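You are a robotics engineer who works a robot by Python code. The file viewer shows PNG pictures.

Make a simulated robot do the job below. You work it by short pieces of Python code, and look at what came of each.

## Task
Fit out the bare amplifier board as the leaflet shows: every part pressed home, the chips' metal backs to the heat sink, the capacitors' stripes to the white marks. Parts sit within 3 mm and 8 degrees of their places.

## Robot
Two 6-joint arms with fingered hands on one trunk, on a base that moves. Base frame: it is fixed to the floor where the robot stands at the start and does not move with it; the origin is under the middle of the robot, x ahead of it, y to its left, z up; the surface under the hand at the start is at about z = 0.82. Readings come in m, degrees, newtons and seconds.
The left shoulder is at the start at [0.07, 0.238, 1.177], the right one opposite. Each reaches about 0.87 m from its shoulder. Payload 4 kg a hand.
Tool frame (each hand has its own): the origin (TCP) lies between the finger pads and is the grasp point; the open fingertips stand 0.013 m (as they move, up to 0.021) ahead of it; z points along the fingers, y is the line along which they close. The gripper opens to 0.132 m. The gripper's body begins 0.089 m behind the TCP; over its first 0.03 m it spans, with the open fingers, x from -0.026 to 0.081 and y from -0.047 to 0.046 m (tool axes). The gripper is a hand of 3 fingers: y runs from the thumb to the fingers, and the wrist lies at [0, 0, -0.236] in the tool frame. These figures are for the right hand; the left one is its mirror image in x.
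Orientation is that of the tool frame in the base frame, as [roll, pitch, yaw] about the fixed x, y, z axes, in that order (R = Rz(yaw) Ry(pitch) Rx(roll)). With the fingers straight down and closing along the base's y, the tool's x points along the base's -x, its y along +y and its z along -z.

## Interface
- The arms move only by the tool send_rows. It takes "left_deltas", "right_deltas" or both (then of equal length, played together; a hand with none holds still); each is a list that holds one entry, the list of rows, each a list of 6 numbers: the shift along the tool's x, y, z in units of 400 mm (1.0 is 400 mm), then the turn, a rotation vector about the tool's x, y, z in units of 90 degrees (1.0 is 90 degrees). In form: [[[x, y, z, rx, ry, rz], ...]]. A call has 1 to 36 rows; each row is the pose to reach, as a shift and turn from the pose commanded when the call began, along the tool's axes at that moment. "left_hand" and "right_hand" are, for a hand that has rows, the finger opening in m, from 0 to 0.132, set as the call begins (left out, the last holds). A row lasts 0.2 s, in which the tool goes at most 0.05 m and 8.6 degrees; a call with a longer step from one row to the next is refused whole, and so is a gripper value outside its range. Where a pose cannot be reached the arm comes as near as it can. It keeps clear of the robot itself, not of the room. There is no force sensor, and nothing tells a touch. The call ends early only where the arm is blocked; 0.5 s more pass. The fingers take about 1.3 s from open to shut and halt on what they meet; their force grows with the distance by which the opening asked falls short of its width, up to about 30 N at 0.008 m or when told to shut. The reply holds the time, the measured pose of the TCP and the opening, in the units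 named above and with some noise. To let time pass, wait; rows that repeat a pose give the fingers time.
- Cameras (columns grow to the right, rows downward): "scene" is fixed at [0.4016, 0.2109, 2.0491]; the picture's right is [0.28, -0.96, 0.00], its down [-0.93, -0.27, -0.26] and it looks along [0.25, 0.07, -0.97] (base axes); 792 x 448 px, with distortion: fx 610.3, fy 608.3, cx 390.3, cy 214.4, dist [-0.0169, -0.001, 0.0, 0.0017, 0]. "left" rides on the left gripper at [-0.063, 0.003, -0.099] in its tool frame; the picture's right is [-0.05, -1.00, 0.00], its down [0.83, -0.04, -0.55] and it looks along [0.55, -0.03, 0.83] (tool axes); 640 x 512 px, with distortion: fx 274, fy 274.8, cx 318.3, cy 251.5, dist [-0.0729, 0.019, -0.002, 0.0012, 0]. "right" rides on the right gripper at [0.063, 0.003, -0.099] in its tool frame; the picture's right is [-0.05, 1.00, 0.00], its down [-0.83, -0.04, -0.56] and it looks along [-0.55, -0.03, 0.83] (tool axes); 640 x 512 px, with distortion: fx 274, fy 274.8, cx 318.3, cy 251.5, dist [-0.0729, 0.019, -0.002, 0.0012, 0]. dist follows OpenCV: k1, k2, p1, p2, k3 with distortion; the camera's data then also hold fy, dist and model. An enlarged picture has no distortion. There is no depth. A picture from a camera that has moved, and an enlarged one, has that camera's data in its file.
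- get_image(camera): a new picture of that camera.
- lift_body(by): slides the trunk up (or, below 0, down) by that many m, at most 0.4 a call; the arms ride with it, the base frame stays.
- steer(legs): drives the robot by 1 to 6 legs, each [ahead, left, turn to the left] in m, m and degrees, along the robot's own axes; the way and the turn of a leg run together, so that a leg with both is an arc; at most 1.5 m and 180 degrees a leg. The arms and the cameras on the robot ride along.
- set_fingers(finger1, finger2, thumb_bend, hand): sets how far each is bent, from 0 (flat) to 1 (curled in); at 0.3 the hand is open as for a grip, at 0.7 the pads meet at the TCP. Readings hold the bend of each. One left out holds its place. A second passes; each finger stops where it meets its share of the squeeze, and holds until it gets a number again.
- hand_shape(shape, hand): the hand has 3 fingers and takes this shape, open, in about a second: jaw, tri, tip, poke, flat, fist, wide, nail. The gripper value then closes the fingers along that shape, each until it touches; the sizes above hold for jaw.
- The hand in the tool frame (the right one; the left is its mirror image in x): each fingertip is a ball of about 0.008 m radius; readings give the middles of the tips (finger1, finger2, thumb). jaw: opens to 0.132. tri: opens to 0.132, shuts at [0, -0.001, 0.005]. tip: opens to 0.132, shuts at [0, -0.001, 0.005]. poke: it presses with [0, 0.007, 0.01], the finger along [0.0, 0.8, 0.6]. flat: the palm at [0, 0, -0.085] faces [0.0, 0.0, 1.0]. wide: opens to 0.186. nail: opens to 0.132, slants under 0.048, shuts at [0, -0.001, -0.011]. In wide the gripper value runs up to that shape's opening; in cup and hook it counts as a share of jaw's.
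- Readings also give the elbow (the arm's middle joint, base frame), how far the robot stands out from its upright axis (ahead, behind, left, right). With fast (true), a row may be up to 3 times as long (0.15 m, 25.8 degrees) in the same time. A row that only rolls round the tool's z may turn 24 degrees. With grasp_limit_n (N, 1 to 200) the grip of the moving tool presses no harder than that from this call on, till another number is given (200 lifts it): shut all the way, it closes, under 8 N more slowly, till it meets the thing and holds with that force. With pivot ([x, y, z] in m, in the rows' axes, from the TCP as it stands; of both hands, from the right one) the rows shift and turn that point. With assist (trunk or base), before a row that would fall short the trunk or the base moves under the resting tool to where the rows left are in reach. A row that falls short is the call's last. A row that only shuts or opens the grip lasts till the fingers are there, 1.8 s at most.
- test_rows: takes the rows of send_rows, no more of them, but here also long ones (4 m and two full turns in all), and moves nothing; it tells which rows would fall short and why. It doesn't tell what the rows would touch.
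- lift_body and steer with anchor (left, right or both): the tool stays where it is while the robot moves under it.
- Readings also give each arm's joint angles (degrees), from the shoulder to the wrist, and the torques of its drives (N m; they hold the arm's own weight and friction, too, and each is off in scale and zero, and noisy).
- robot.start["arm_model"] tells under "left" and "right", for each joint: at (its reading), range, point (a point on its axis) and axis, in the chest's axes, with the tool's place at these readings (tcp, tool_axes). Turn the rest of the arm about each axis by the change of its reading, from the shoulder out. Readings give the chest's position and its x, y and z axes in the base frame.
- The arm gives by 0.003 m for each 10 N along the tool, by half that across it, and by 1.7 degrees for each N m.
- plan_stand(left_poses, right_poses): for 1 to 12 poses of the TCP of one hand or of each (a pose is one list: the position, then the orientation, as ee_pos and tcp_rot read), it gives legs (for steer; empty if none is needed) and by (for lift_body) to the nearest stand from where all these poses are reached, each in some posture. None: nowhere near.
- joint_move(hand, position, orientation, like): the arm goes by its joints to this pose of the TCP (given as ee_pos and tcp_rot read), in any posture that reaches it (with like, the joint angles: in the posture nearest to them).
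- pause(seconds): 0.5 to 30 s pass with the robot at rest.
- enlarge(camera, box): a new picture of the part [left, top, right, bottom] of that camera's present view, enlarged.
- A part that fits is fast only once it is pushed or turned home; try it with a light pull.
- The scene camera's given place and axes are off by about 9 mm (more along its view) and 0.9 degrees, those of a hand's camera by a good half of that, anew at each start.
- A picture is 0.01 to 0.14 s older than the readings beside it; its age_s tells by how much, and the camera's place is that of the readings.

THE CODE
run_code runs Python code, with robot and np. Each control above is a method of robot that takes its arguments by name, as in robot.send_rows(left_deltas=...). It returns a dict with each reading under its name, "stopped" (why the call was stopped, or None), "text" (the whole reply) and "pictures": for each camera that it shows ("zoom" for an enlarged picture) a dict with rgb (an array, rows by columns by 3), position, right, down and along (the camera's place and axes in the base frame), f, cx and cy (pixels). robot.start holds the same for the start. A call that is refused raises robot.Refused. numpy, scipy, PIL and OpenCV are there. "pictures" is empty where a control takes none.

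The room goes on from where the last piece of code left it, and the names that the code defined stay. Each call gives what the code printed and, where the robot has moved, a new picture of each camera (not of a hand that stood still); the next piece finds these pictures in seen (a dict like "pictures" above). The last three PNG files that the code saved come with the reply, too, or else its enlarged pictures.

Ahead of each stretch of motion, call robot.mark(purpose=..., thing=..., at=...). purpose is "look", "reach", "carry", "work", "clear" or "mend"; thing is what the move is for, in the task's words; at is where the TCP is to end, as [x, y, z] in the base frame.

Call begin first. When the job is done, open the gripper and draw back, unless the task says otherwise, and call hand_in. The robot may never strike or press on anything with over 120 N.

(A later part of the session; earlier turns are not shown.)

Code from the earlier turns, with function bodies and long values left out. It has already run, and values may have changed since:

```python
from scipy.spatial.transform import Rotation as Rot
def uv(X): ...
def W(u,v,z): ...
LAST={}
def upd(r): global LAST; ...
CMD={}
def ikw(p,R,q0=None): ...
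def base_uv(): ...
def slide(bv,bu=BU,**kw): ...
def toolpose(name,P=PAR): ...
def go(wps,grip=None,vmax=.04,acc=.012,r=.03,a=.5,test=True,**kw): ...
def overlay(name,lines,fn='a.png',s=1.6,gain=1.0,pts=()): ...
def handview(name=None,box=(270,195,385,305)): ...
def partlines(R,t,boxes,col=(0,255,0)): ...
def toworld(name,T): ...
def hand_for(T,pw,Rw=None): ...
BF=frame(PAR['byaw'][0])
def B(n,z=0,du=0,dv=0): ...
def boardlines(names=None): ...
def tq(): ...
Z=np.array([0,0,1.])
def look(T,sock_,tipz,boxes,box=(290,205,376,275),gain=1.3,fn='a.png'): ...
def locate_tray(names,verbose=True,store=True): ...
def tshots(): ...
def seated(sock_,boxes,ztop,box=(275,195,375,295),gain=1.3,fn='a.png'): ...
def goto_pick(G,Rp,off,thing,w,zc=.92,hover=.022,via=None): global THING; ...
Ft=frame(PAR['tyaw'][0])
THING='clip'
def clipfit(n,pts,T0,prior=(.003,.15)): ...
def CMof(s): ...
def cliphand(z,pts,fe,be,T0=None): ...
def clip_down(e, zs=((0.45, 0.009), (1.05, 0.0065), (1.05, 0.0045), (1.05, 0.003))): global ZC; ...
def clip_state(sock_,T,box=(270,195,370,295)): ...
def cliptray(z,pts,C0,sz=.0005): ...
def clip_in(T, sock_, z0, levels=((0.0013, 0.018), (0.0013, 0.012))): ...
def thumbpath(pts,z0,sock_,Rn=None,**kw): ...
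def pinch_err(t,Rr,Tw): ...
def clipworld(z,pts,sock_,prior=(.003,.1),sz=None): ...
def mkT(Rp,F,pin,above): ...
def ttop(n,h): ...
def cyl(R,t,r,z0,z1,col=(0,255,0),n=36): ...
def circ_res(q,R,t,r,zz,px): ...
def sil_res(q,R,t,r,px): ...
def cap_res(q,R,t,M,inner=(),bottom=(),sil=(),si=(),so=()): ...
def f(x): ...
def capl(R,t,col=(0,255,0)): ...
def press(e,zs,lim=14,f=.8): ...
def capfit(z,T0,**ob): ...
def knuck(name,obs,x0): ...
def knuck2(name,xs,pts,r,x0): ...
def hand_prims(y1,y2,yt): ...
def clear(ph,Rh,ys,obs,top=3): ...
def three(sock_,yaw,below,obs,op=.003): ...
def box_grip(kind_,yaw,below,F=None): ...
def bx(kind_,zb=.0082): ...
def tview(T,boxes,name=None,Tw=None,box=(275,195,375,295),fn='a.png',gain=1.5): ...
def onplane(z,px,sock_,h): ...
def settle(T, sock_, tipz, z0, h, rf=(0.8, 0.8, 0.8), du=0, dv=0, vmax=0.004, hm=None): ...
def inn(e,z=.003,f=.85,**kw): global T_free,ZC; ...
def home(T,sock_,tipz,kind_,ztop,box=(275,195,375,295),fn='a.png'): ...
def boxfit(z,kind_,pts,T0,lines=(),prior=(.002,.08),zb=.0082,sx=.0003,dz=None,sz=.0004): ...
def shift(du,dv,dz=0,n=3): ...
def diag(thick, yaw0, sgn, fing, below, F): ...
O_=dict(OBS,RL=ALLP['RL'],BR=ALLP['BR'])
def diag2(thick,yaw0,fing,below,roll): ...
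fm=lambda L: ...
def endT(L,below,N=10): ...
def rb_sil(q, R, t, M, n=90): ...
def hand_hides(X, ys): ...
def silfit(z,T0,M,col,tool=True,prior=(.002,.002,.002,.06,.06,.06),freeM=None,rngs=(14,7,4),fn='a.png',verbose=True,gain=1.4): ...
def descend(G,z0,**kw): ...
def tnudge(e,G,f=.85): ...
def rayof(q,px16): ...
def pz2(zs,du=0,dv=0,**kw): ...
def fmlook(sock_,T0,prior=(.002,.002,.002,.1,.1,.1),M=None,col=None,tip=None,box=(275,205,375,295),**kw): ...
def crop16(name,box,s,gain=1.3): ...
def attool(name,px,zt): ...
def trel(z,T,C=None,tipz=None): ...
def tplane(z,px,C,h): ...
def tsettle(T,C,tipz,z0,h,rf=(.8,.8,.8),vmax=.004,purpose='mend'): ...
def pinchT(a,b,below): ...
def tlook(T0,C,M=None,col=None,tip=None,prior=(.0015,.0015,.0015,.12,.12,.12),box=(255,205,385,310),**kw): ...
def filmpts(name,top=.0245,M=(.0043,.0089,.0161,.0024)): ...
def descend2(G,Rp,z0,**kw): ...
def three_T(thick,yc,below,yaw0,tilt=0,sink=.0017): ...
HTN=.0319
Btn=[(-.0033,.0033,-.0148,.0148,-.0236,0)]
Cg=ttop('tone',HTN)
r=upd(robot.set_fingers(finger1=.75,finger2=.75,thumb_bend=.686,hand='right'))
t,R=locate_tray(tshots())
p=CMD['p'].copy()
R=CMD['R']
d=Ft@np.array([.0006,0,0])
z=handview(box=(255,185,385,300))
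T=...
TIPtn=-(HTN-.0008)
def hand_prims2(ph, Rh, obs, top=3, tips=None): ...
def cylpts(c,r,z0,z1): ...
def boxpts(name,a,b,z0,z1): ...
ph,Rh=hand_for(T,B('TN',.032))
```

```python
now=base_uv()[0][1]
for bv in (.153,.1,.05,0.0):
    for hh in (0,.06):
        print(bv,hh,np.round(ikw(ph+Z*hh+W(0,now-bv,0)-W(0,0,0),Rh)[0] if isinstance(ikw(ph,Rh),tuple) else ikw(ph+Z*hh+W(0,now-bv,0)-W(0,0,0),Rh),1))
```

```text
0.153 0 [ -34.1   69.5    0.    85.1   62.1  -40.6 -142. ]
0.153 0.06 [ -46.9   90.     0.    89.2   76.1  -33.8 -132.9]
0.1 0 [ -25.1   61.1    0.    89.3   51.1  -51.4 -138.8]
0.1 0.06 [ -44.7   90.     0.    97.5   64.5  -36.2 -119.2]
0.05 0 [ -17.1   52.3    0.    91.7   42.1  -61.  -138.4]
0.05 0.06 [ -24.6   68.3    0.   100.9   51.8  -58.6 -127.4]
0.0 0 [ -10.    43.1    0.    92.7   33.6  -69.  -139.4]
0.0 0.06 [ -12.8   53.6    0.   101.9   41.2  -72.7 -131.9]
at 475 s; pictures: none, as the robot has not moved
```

```python
ph,Rh=hand_for(T,B('TN',.008+.013-TIPtn)); robot.mark(purpose='carry',thing=THING,at=list(ph)); slide(.02)
top=ph.copy(); top[2]=.925
go([(top,Rh),(ph,Rh)],vmax=.04,acc=.007,r=.02,a=0); tq(); print(LAST['right_bend'])
e,rv,z=look(T,'TN',TIPtn,Btn,box=(255,175,385,300),fn='a.png',gain=1.6)
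```

```text
t 477.1 tcp uvz [0.7077 0.1346 0.9302] rot [-175.0, -0.2, -79.9] w 0.0074 | base uv [0.1937 0.023 ] phi 36.0 chest z 1.3931 | q [10.4, -8.3, 0.0, 99.6, -11.9, -105.8, -145.4]
t 481.1 tcp uvz [ 0.8408 -0.154   0.8855] rot [-164.1, 1.4, -79.0] w 0.0074 | base uv [0.1937 0.0231] phi 36.0 chest z 1.3933 | q [-12.5, 49.6, 0.0, 94.5, 39.2, -67.5, -137.5]
   err uvz mm [-0.9  1.   0.4] rot [ 0.06 -0.16 -0.1 ]
   torques [5.09, 9.55, -0.29, 3.83, -0.3, -0.01, 0.04] tips [[0.0118, 0.0032, -0.0006], [-0.0128, 0.0029, 0.0014], [-0.0004, -0.0165, 0.0047]]
[0.73, 0.73, 0.67]
   located: n 47 rms mm 0.08 d [-0.7  1.  -0. ] [-0.39  0.03 -0.25] sd [0.13 0.1  0.29] tcp [ 840.2 -153.1  885.5]
   tip rel socket mm [-1.5  1.8 21.4] rot [-0.3 -0.1 -0.3]
   view r217_z
at 481 s; pictures: scene, right, left, a.png
```

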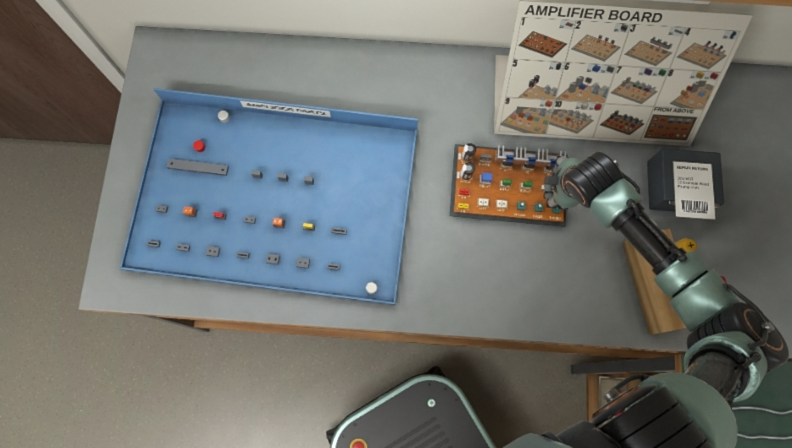

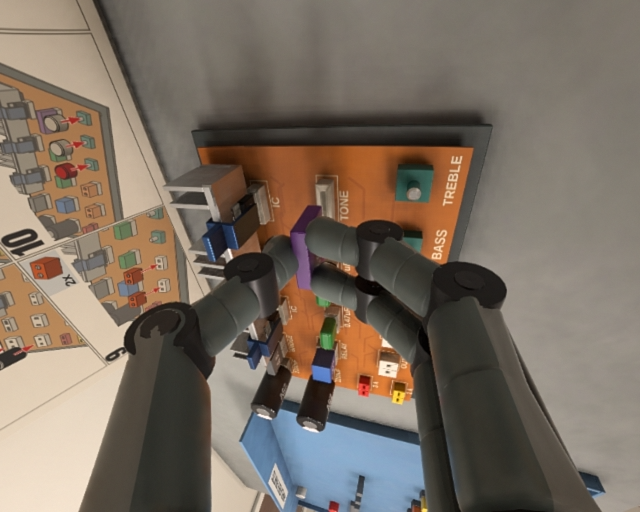

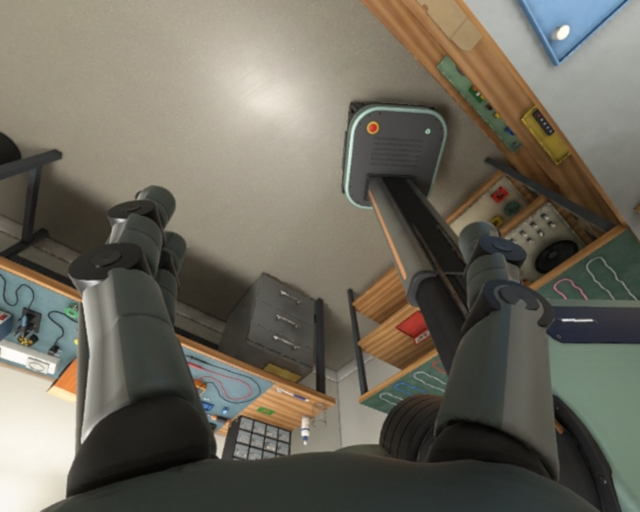

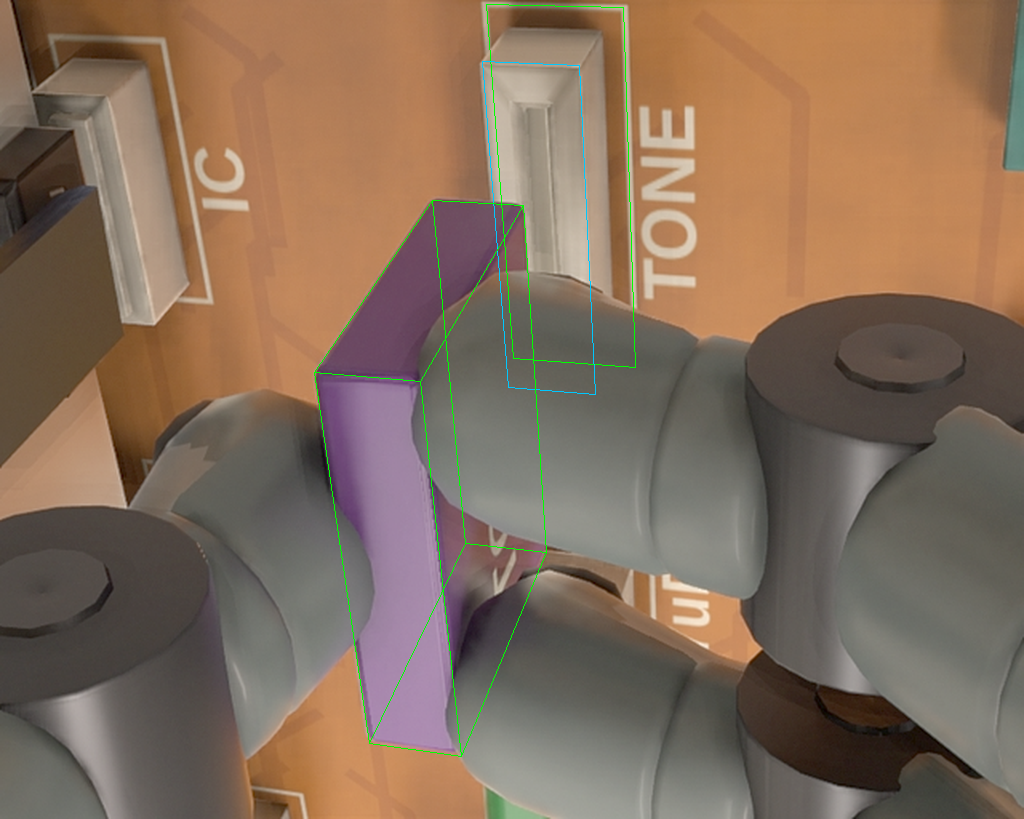

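```python
settle(T,'TN',TIPtn,z,.0097,rf=(.6,.6,.6))
e,rv,z=look(T,'TN',TIPtn,Btn,box=(255,175,385,300),fn='a.png',gain=1.6)
```

```text
t 482.3 tcp uvz [ 0.842  -0.1559  0.8749] rot [-164.1, 1.3, -79.0] w 0.0074 | base uv [0.1937 0.0231] phi 36.0 chest z 1.3933 | q [-11.7, 48.1, 0.0, 92.2, 38.4, -66.6, -139.2]
   err uvz mm [-1.2  1.1  1.5] rot [-0.25 -0.23 -0.31]
   located: n 29 rms mm 0.09 d [ 0.3 -0.4 -0.2] [-0.04 -0.   -0.27] sd [0.12 0.19 0.31] tcp [ 842.3 -156.3  874.7]
   tip rel socket mm [ 0.7 -1.3 10.7] rot [-0.1 -0.2 -0.4]
   view r218_z
at 482 s; pictures: scene, right, a.png
```

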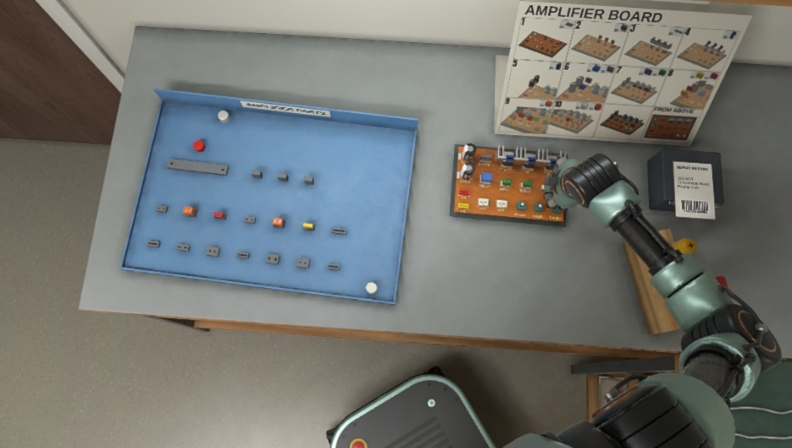

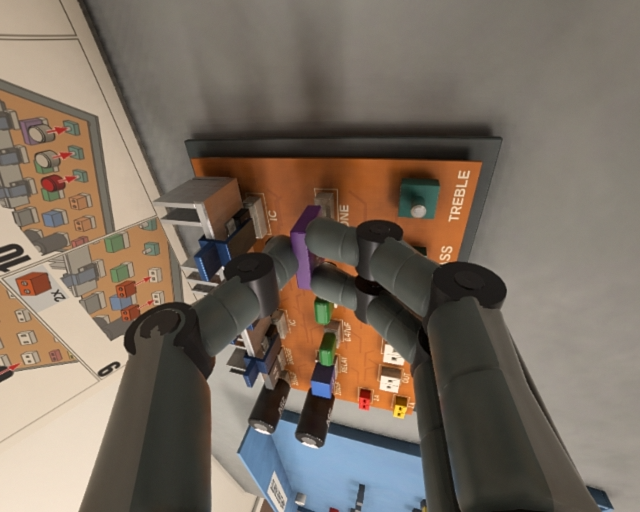

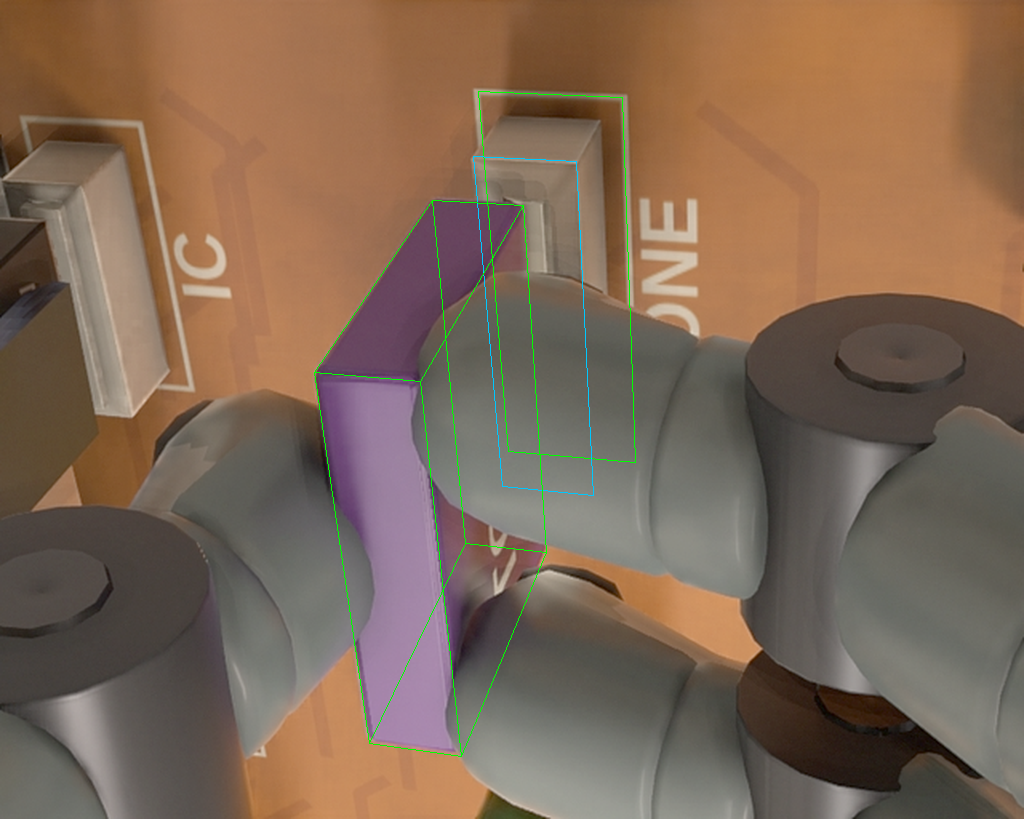

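```python
shift(-.3,.8,-1.4)
e,rv,z=look(T,'TN',TIPtn,Btn,box=(255,175,385,300),fn='a.png',gain=1.6)
```

```text
t 483.1 tcp uvz [ 0.8418 -0.1564  0.872 ] rot [-164.1, 1.3, -79.0] w 0.0074 | base uv [0.1937 0.0231] phi 36.0 chest z 1.3933 | q [-11.5, 47.6, 0.0, 92.1, 37.9, -66.7, -139.3]
   err uvz mm [-1.1 -0.1 -0. ] rot [-0.25 -0.23 -0.31]
   located: n 25 rms mm 0.09 d [-0.1  1.5  1.3] [-0.02 -0.02 -0.28] sd [0.17 0.23 0.41] tcp [ 841.7 -154.9  873.3]
   tip rel socket mm [0.1 0.1 9.2] rot [-0.1 -0.2 -0.4]
   view r219_z
at 483 s; pictures: scene, a.png
```

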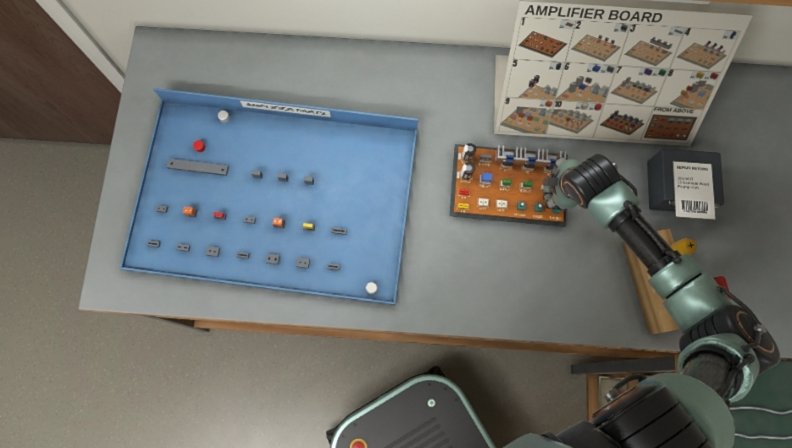

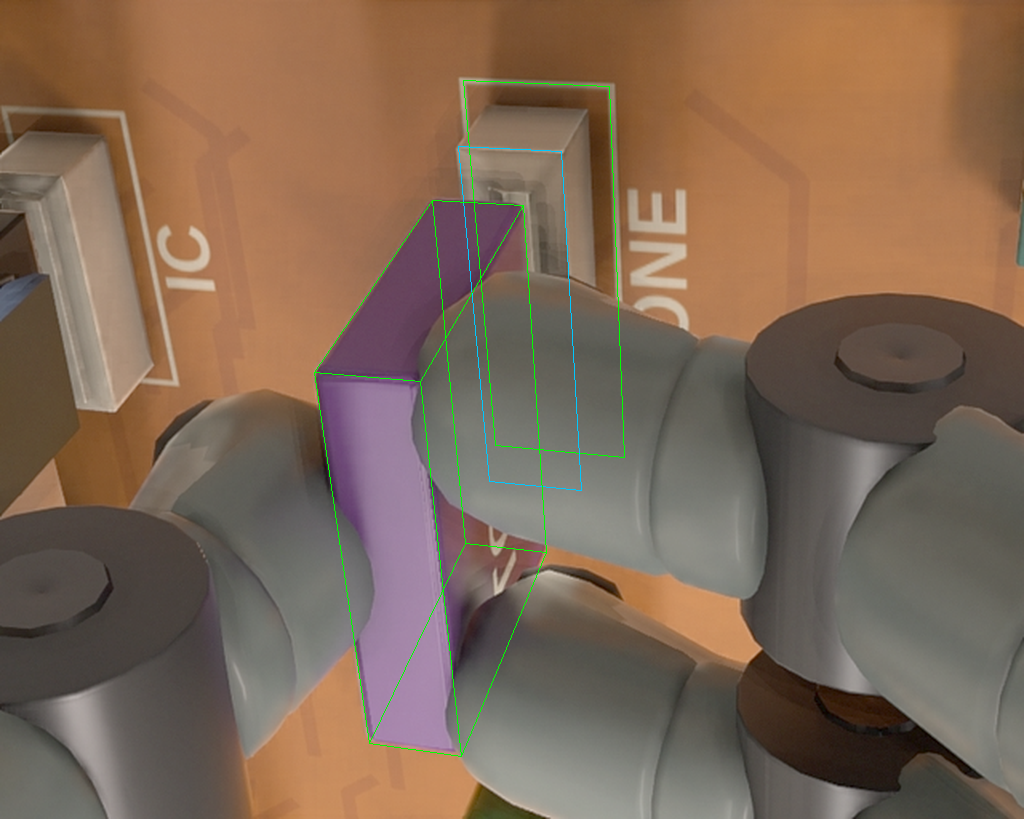

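```python
inn(e,.003); tq()
e,rv,z=look(T,'TN',TIPtn,Btn,box=(255,175,385,300),fn='a.png',gain=1.6)
```

```text
t 484.4 tcp uvz [ 0.8426 -0.1553  0.8693] rot [-163.9, 1.4, -78.8] w 0.0073 | base uv [0.1937 0.0231] phi 36.0 chest z 1.392 | q [-11.4, 46.9, 0.0, 91.3, 37.4, -66.1, -139.9]
   err uvz mm [-0.3  1.   3.5] rot [-0.15 -0.43 -0.11]
   hand pushes with uvz N [ 0.4  0.5 -6.7]
   torques [2.82, 7.82, -0.3, 2.21, -0.07, -0.16, 0.03] tips [[0.0125, 0.0021, 0.0003], [-0.0128, 0.0029, 0.0014], [-0.0004, -0.0165, 0.0047]]
   located: n 21 rms mm 0.08 d [-1.2  0.3  0.5] [-0.04  0.01 -0.37] sd [0.27 0.33 0.59] tcp [ 841.4 -155.   869.8]
   tip rel socket mm [-0.1  0.1  5.7] rot [ 0.  -0.3 -0.3]
   view r220_z
at 484 s; pictures: scene, right, a.png
```

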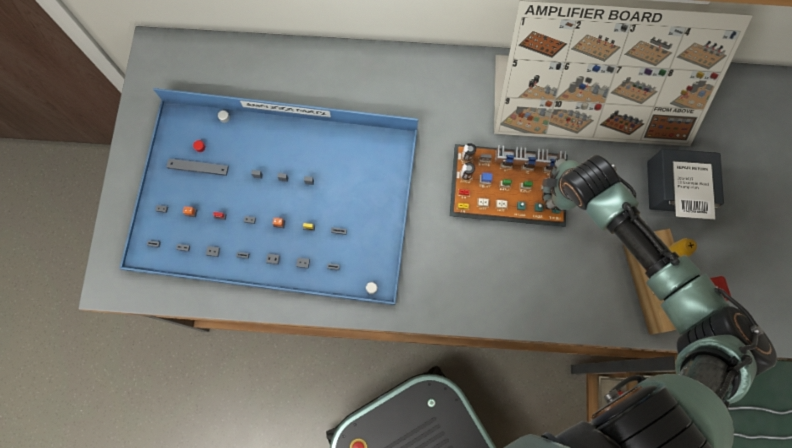

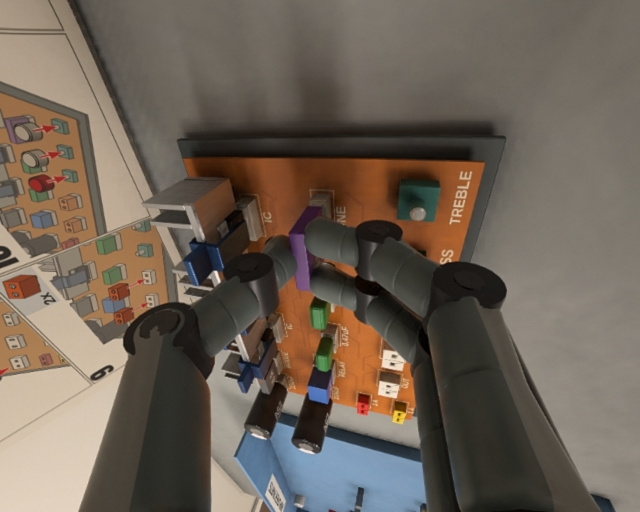

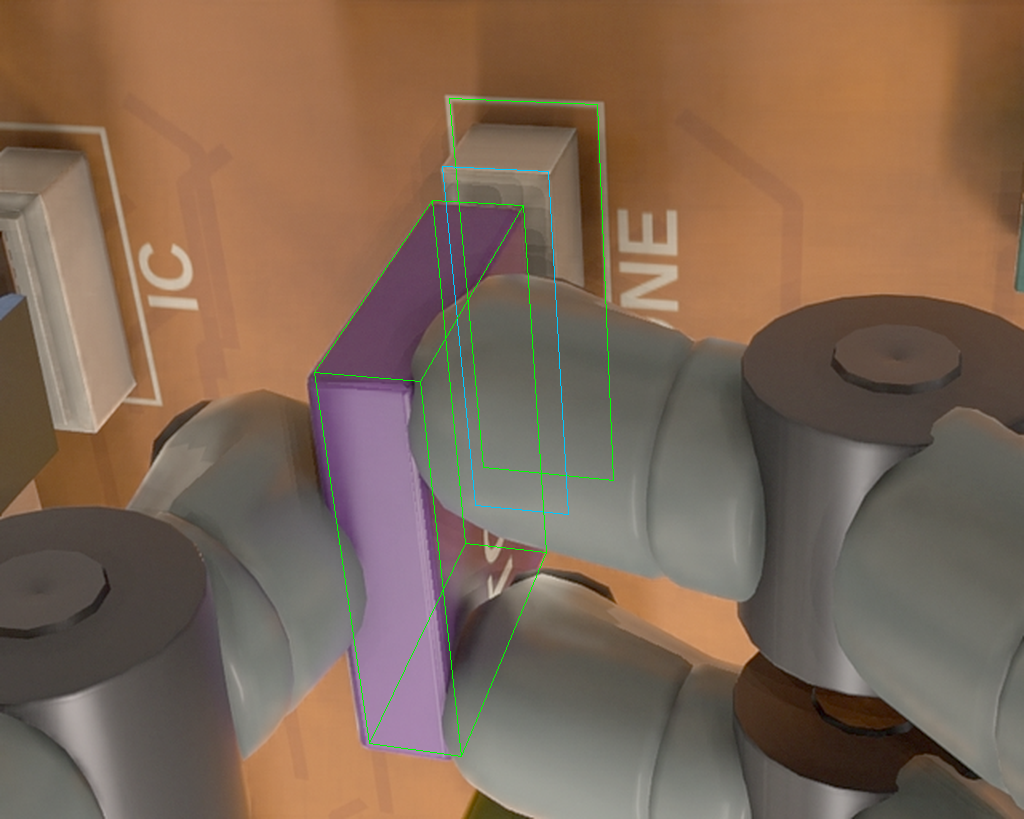

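```python
pz2([2,.8,-.5,-1.8,-3.1,-4.4,-5.5],du=-.3,dv=0,grasp_limit_n=14); tq()
e,rv,z=look(T,'TN',TIPtn,Btn,box=(255,175,385,300),fn='a.png',gain=1.6)
overlay(z,partlines(BF,B('TN',.0322),Btn)+boardlines(['TN']),'b.png',gain=1.6)
```

```text
t 485.9 tcp uvz [ 0.8416 -0.1549  0.8628] rot [-163.8, 1.3, -78.8] w 0.0073 | base uv [0.1936 0.0231] phi 36.0 chest z 1.3919 | q [-11.0, 45.9, 0.0, 90.4, 36.6, -65.6, -140.6]
   err uvz mm [-1.   1.4  5.5] rot [-0.25 -0.53 -0.11]
   hand pushes with uvz N [-0.   2.  -9.9]
   torques [1.97, 5.98, -0.3, 2.07, 0.26, -0.22, 0.07] tips [[0.0125, 0.0021, 0.0003], [-0.0121, 0.0017, 0.0], [-0.0004, -0.0165, 0.0047]]
   located: n 22 rms mm 0.27 d [0.5 0.5 0.5] [-0.01  0.   -0.25] sd [0.27 0.32 0.54] tcp [ 842.1 -154.4  863.3]
   tip rel socket mm [ 0.6  0.6 -0.7] rot [-0.1 -0.5 -0.2]
   view r221_z
at 486 s; pictures: scene, right, a.png, b.png
```

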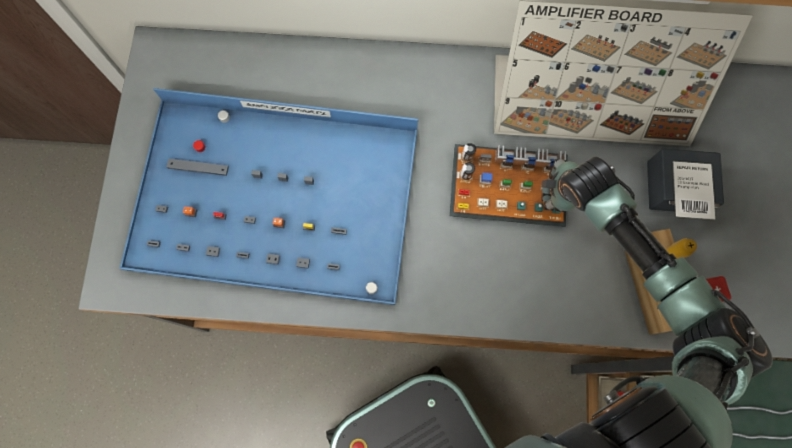

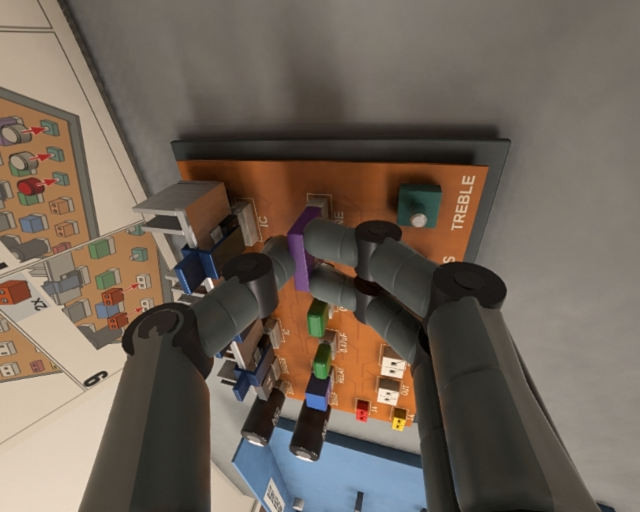

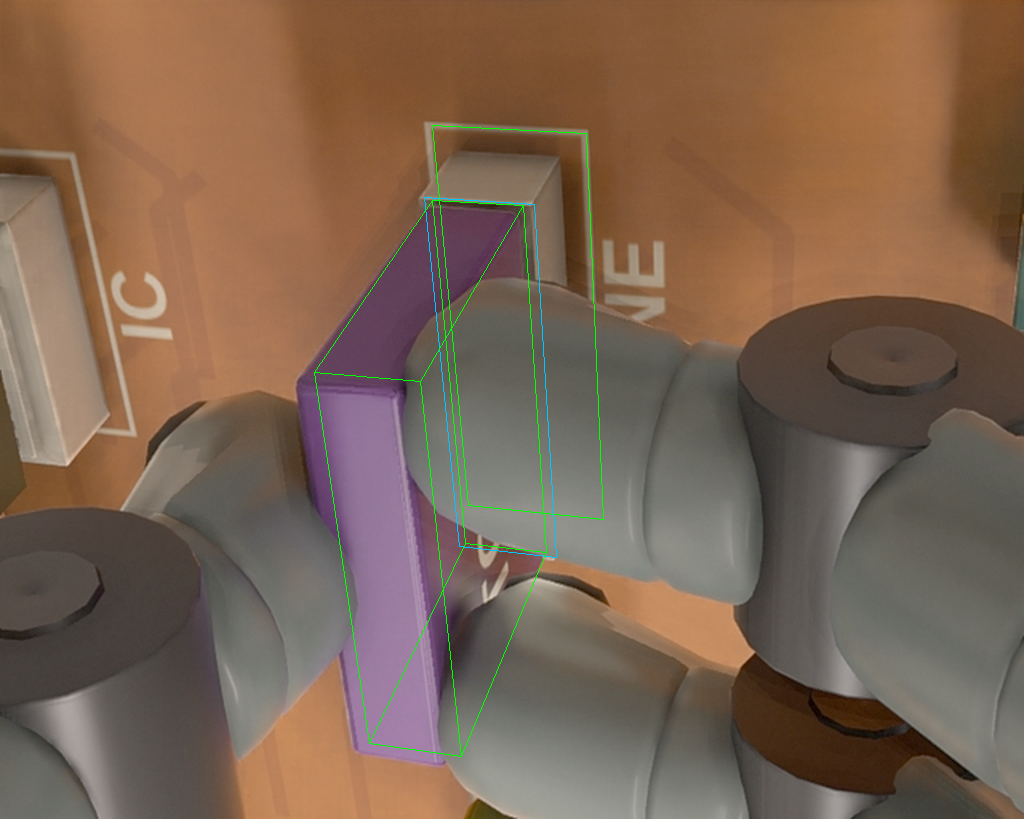

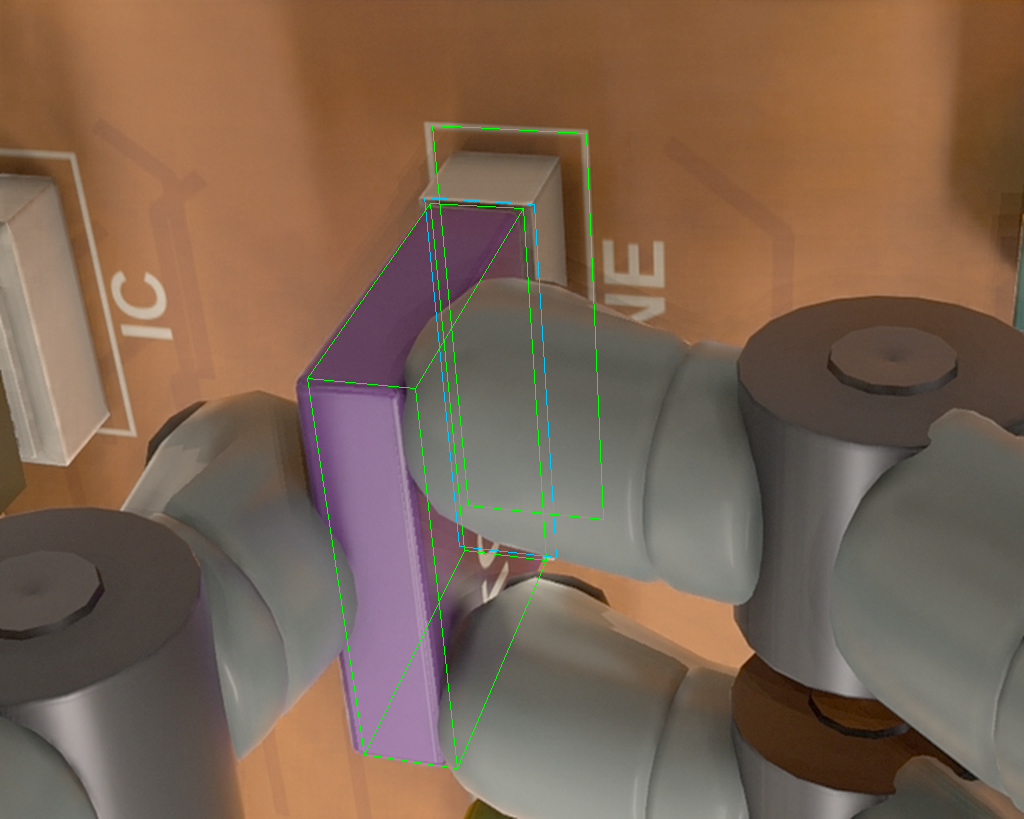

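```python
pz2([-3,-1,.8,2.2,3.1,3.4],du=-.4,dv=-.2); tq()
e,rv,z=look(T,'TN',TIPtn,Btn,box=(255,175,385,300),fn='a.png',gain=1.6)
overlay(z,partlines(BF,B('TN',.0322),Btn)+boardlines(['TN']),'a.png',gain=1.6)
O_['TN']=boxpts('TN',.0033,.0148,.008,.0322); t,R=toolpose(z)
for w in (.016,.02,.024):
    y=w/2+.008; print(w,hand_prims2(t-Z*.001,R,O_,4,tips=[[.012,y,.0053],[-.012,y,.0053],[0,-y-.001,.004]]))
```

```text
t 487.2 tcp uvz [ 0.8411 -0.1557  0.8663] rot [-164.2, 1.4, -79.0] w 0.0074 | base uv [0.1937 0.0232] phi 36.0 chest z 1.3934 | q [-11.4, 46.6, 0.0, 91.1, 37.3, -66.1, -140.1]
   err uvz mm [-1.1  0.8  0.1] rot [-0.15 -0.13 -0.3 ]
   hand pushes with uvz N [-1.  -2.   4.8]
   torques [4.83, 11.81, -0.34, 4.09, -0.63, -0.04, 0.05] tips [[0.0122, 0.003, 0.0003], [-0.0129, 0.0031, 0.0006], [-0.0004, -0.0165, 0.0047]]
   located: n 25 rms mm 0.08 d [ 0.   0.5 -0.6] [-0.04  0.03 -0.2 ] sd [0.23 0.3  0.51] tcp [ 841.1 -155.2  865.7]
   tip rel socket mm [-0.6 -0.1  1.6] rot [ 0.  -0.  -0.3]
   view r222_z
0.016 [(-1.9, 'TN', 'th tip'), (6.0, 'K3', 'f1 tip'), (7.5, 'K2', 'f2 tip'), (13.4, 'C3', 'th mid')]
0.02 [(0.1, 'TN', 'th tip'), (4.5, 'K3', 'f1 tip'), (6.1, 'K2', 'f2 tip'), (11.9, 'C3', 'th tip')]
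0.024 [(2.0, 'TN', 'th tip'), (3.1, 'K3', 'f1 tip'), (4.7, 'K2', 'f2 tip'), (10.1, 'C3', 'th tip')]
at 487 s; pictures: scene, a.png
```

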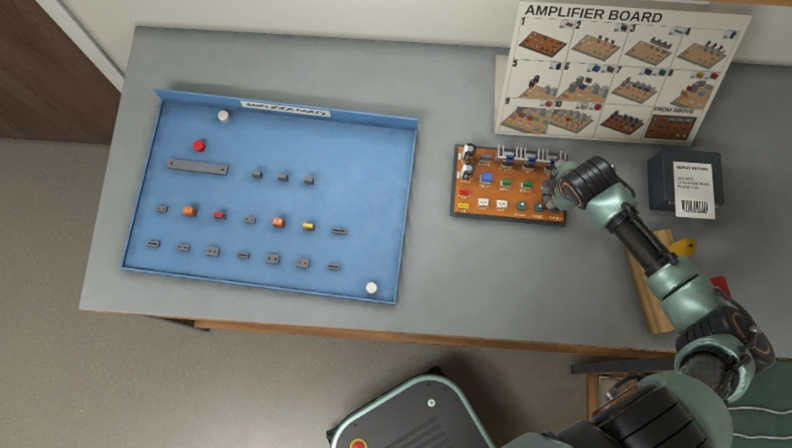

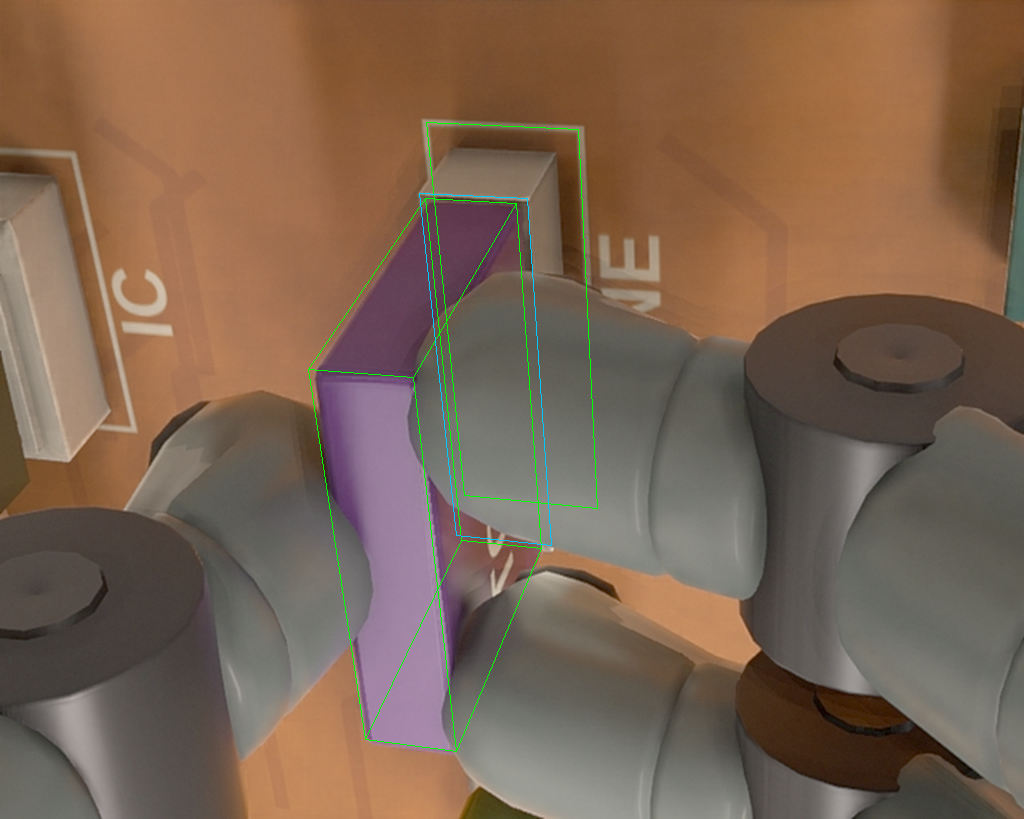

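```python
robot.mark(purpose='clear',thing=THING,at=list(CMD['p']+Z*.05))
r=upd(robot.set_fingers(finger1=.685,finger2=.685,thumb_bend=.605,hand='right')); tq()
z1=seated('TN',Btn,.0322,box=(255,175,385,300),gain=1.6,fn='a.png')
X=(O_['CP2']-B('F3'))@BF*1000; print(X.min(0).round(1),X.max(0).round(1))
def T3tips(tips,below,yaw0):
    tips=np.array(tips); a=tips[2]*[0,1,1]; b=(tips[0]+tips[1])/2; e=(b-a)/np.linalg.norm(b-a); up=-Z-e*(-Z@e); up/=np.linalg.norm(up)
    return np.stack([e,np.cross(up,e),up],1)@Rot.from_euler('z',-yaw0,degrees=True).as_matrix(),(a+b)/2+up*below
O2=dict(O_); O2['F3']=boxpts('F3',.0033,.0095,.008,.0226)
for nm,tips in [('centred',[[.012,.009,.0052],[-.012,.009,.0052],[0,-.0102,.0042]]),('tone-like',[[.012,.003,0],[-.012,.003,0],[0,-.016,.0047]])]:
    T3=T3tips(tips,.0045,180)
    for s,O in (('F3',O_),('F1',O2)):
        ph,Rh=hand_for(T3,B(s,.0226)); print(nm,s,hand_prims2(ph,Rh,O,3,tips=tips))
Tfu=pinchT((0,-.0147,.004),(-.012,.0155,.0066),.004)
for s,O in (('F3',O_),('F1',O2)):
    ph,Rh=hand_for(Tfu,B(s,.0226)); print('end',s,clear(ph,Rh,(.0225,.0155,-.0147),O))
```

```text
torques [4.68, 9.48, -0.31, 3.86, -0.23, 0.1, 0.04] tips [[0.0118, 0.0122, 0.0052], [-0.0113, 0.0105, 0.0053], [0.0003, -0.0259, 0.0041]]
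   located: n 34 rms mm 0.1 d [-0.2  0.2 -0.2] [-0.19 -0.16 -0.31] sd [0.19 0.18 0.41] tcp [ 840.7 -155.6  867.6]
   view r223_z
[ 25.6 -14.4   0. ] [50.4 10.4 48. ]
centred F3 [(-9.4, 'CP2', 'th mid'), (17.6, 'CP1', 'th mid'), (24.7, 'RL', 'th tip')]
centred F1 [(2.9, 'F3', 'th tip'), (8.5, 'CP2', 'th mid'), (36.4, 'RL', 'th mid')]
tone-like F3 [(-2.6, 'CP2', 'th mid'), (26.0, 'RL', 'th tip'), (36.3, 'CP1', 'th mid')]
tone-like F1 [(6.4, 'F3', 'th tip'), (25.2, 'CP2', 'th mid'), (43.6, 'RL', 'th mid')]
end F3 [(np.float64(11.6), 'RL', 'th dip'), (np.float64(19.1), 'CP2', 'th dip'), (np.float64(38.5), 'FM1', 'th prox')]
end F1 [(np.float64(19.0), 'F3', 'th tip'), (np.float64(39.7), 'RL', 'th dip'), (np.float64(46.7), 'CP2', 'th dip')]
at 488 s; pictures: scene, right, a.png
```

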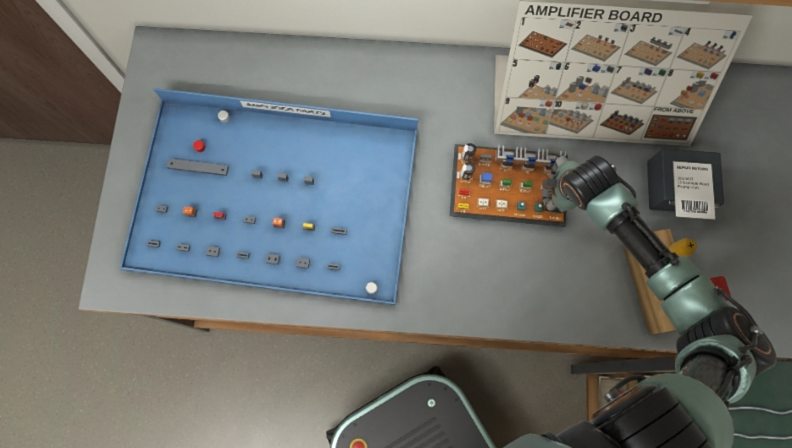

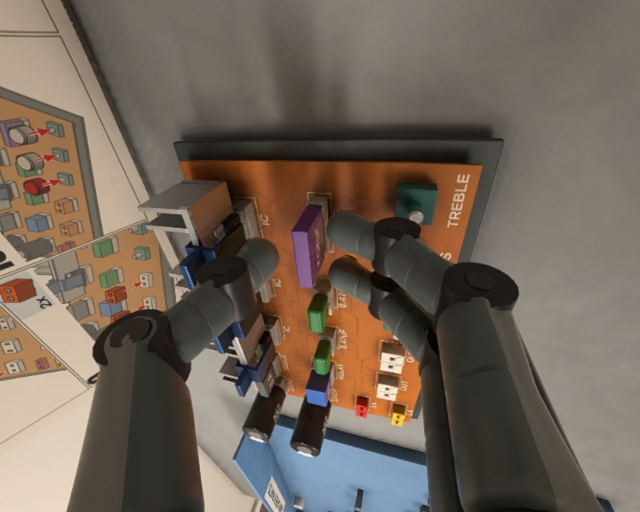

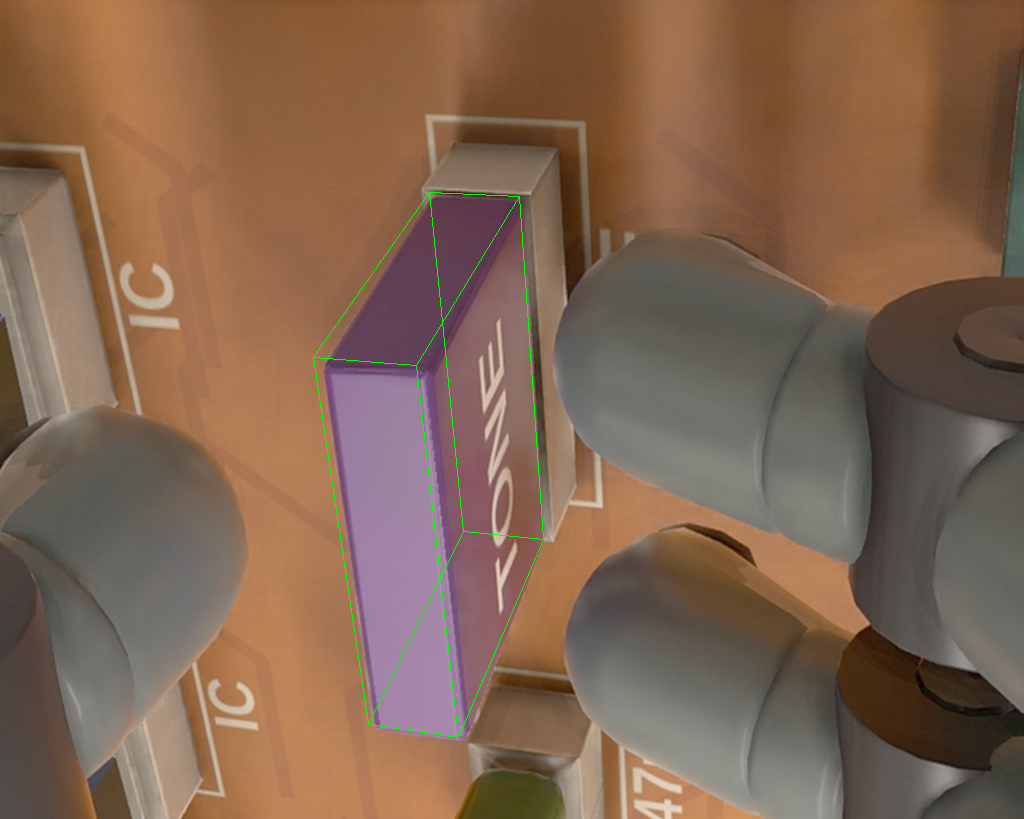

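```python
HFU=.0226; Tfu=pinchT((0,-.0138,.0038),(-.012,.0158,.0072),.0042); Bfu=[(-.0034,.0034,-.0096,.0096,-.0143,0)]
Cg=ttop('f3',HFU); G,Rp=hand_for(Tfu,Cg,Ft); print(uv(G))
goto_pick(G,Rp,.12,'3 A fuse',.030,zc=.94,hover=.02)
t,R=locate_tray(tshots()); z=tview(Tfu,Bfu,Tw=(Ft,Cg),box=(265,195,385,295))
```

```text
[0.7193 0.5128 0.8482]
t 492.3 tcp uvz [0.7174 0.1436 0.9396] rot [174.4, 2.6, -148.0] w 0.0239 | base uv [0.1937 0.0231] phi 36.0 chest z 1.3937 | q [13.1, -2.0, 0.0, 98.2, 2.9, -107.2, -73.6]
   err uvz mm [-1.9  0.5 -0.4] rot [ 0.08 -0.31  0.13]
t 495.2 tcp uvz [0.7301 0.505  0.9397] rot [174.5, 2.6, -148.1] w 0.0239 | base uv [0.2071 0.3822] phi 36.0 chest z 1.3928 | q [13.2, -2.0, 0.0, 98.2, 2.9, -107.3, -73.6]
t 497.1 tcp uvz [0.7187 0.5129 0.8676] rot [174.5, 2.5, -148.1] w 0.0294 | base uv [0.2071 0.3822] phi 36.0 chest z 1.3928 | q [10.5, -3.7, 0.0, 88.4, 1.1, -94.9, -74.3]
   err uvz mm [-0.6  0.1 -0.6] rot [-0.05 -0.25  0.02]
   tray: n 122 rms mm 0.13 d [0.2 1.2 0.3] [-0.06  0.04 -0.16] sd [0.09 0.09 0.09] tcp [718.9 514.1 867.9]
at 497 s; pictures: scene, right, left, a.png
```

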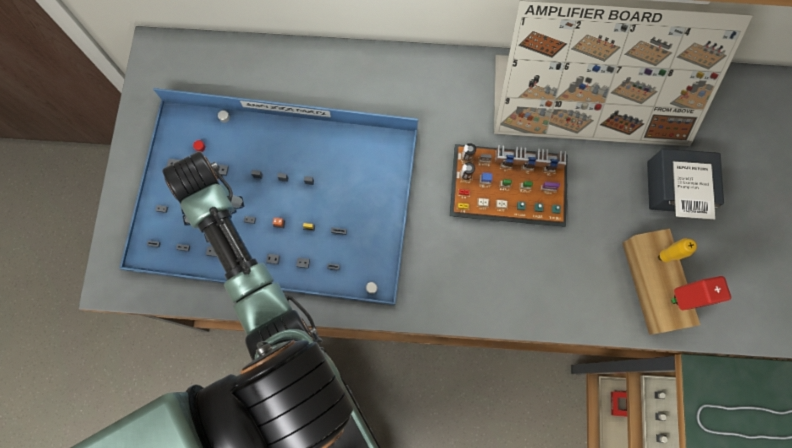

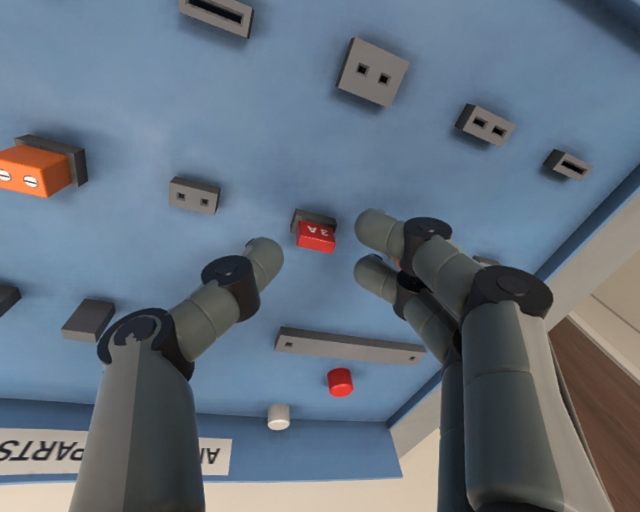

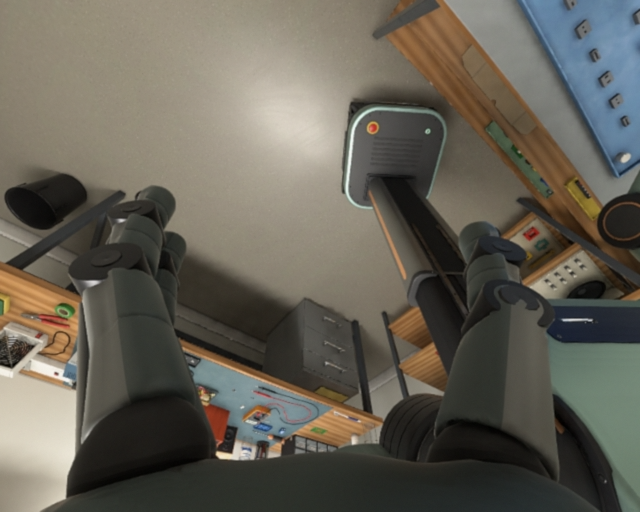

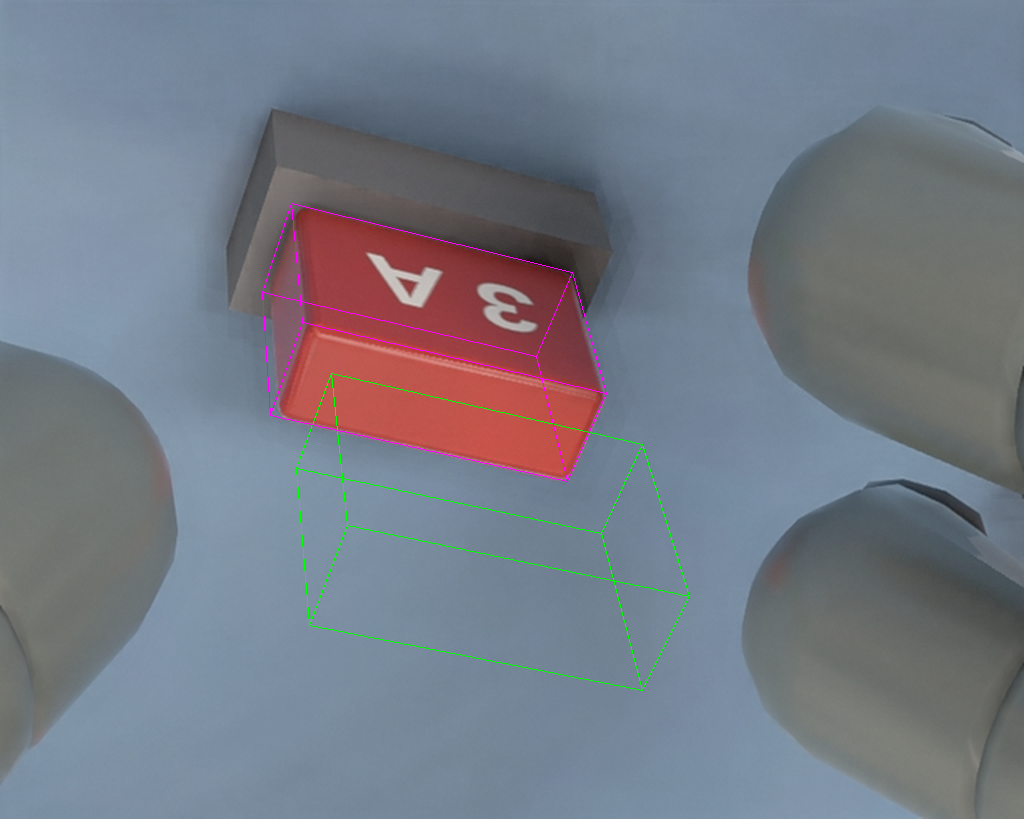

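```python
e,t,R=descend2(G,Rp,z,grasp_limit_n=14); z=tview(Tfu,Bfu,Tw=(Ft,Cg),box=(265,195,385,295)); tq()
print([(Ft.T@(t+R@np.array(p_)-Cg)*1000).round(1) for p_ in ([-.012,.0158,.0066],[0,-.0138,.004])])
```

```text
t 499.0 tcp uvz [0.72   0.5097 0.8497] rot [174.4, 2.0, -148.2] w 0.0294 | base uv [0.2071 0.3822] phi 36.0 chest z 1.3928 | q [10.6, -3.1, 0.0, 84.8, 1.9, -91.9, -74.4]
   err uvz mm [ 0.3 -1.7  1.3] rot [-0.24  0.03 -0.21]
   tray: n 85 rms mm 0.12 d [-0.5  2.1 -1.2] [-0.03 -0.01 -0.1 ] sd [0.07 0.09 0.1 ] tcp [719.6 511.8 848.5]
   off [ 0.3 -1.   0.3]
   torques [8.74, -1.17, -0.35, 5.91, 0.07, -0.08, 0.04] tips [[0.0118, 0.0237, 0.0047], [-0.0124, 0.0228, 0.0059], [-0.0008, -0.0239, 0.0036]]
[array([ 0.3, 15. , -3.4]), array([  0.2, -17.1,  -4.1])]
at 499 s; pictures: scene, right, a.png
```

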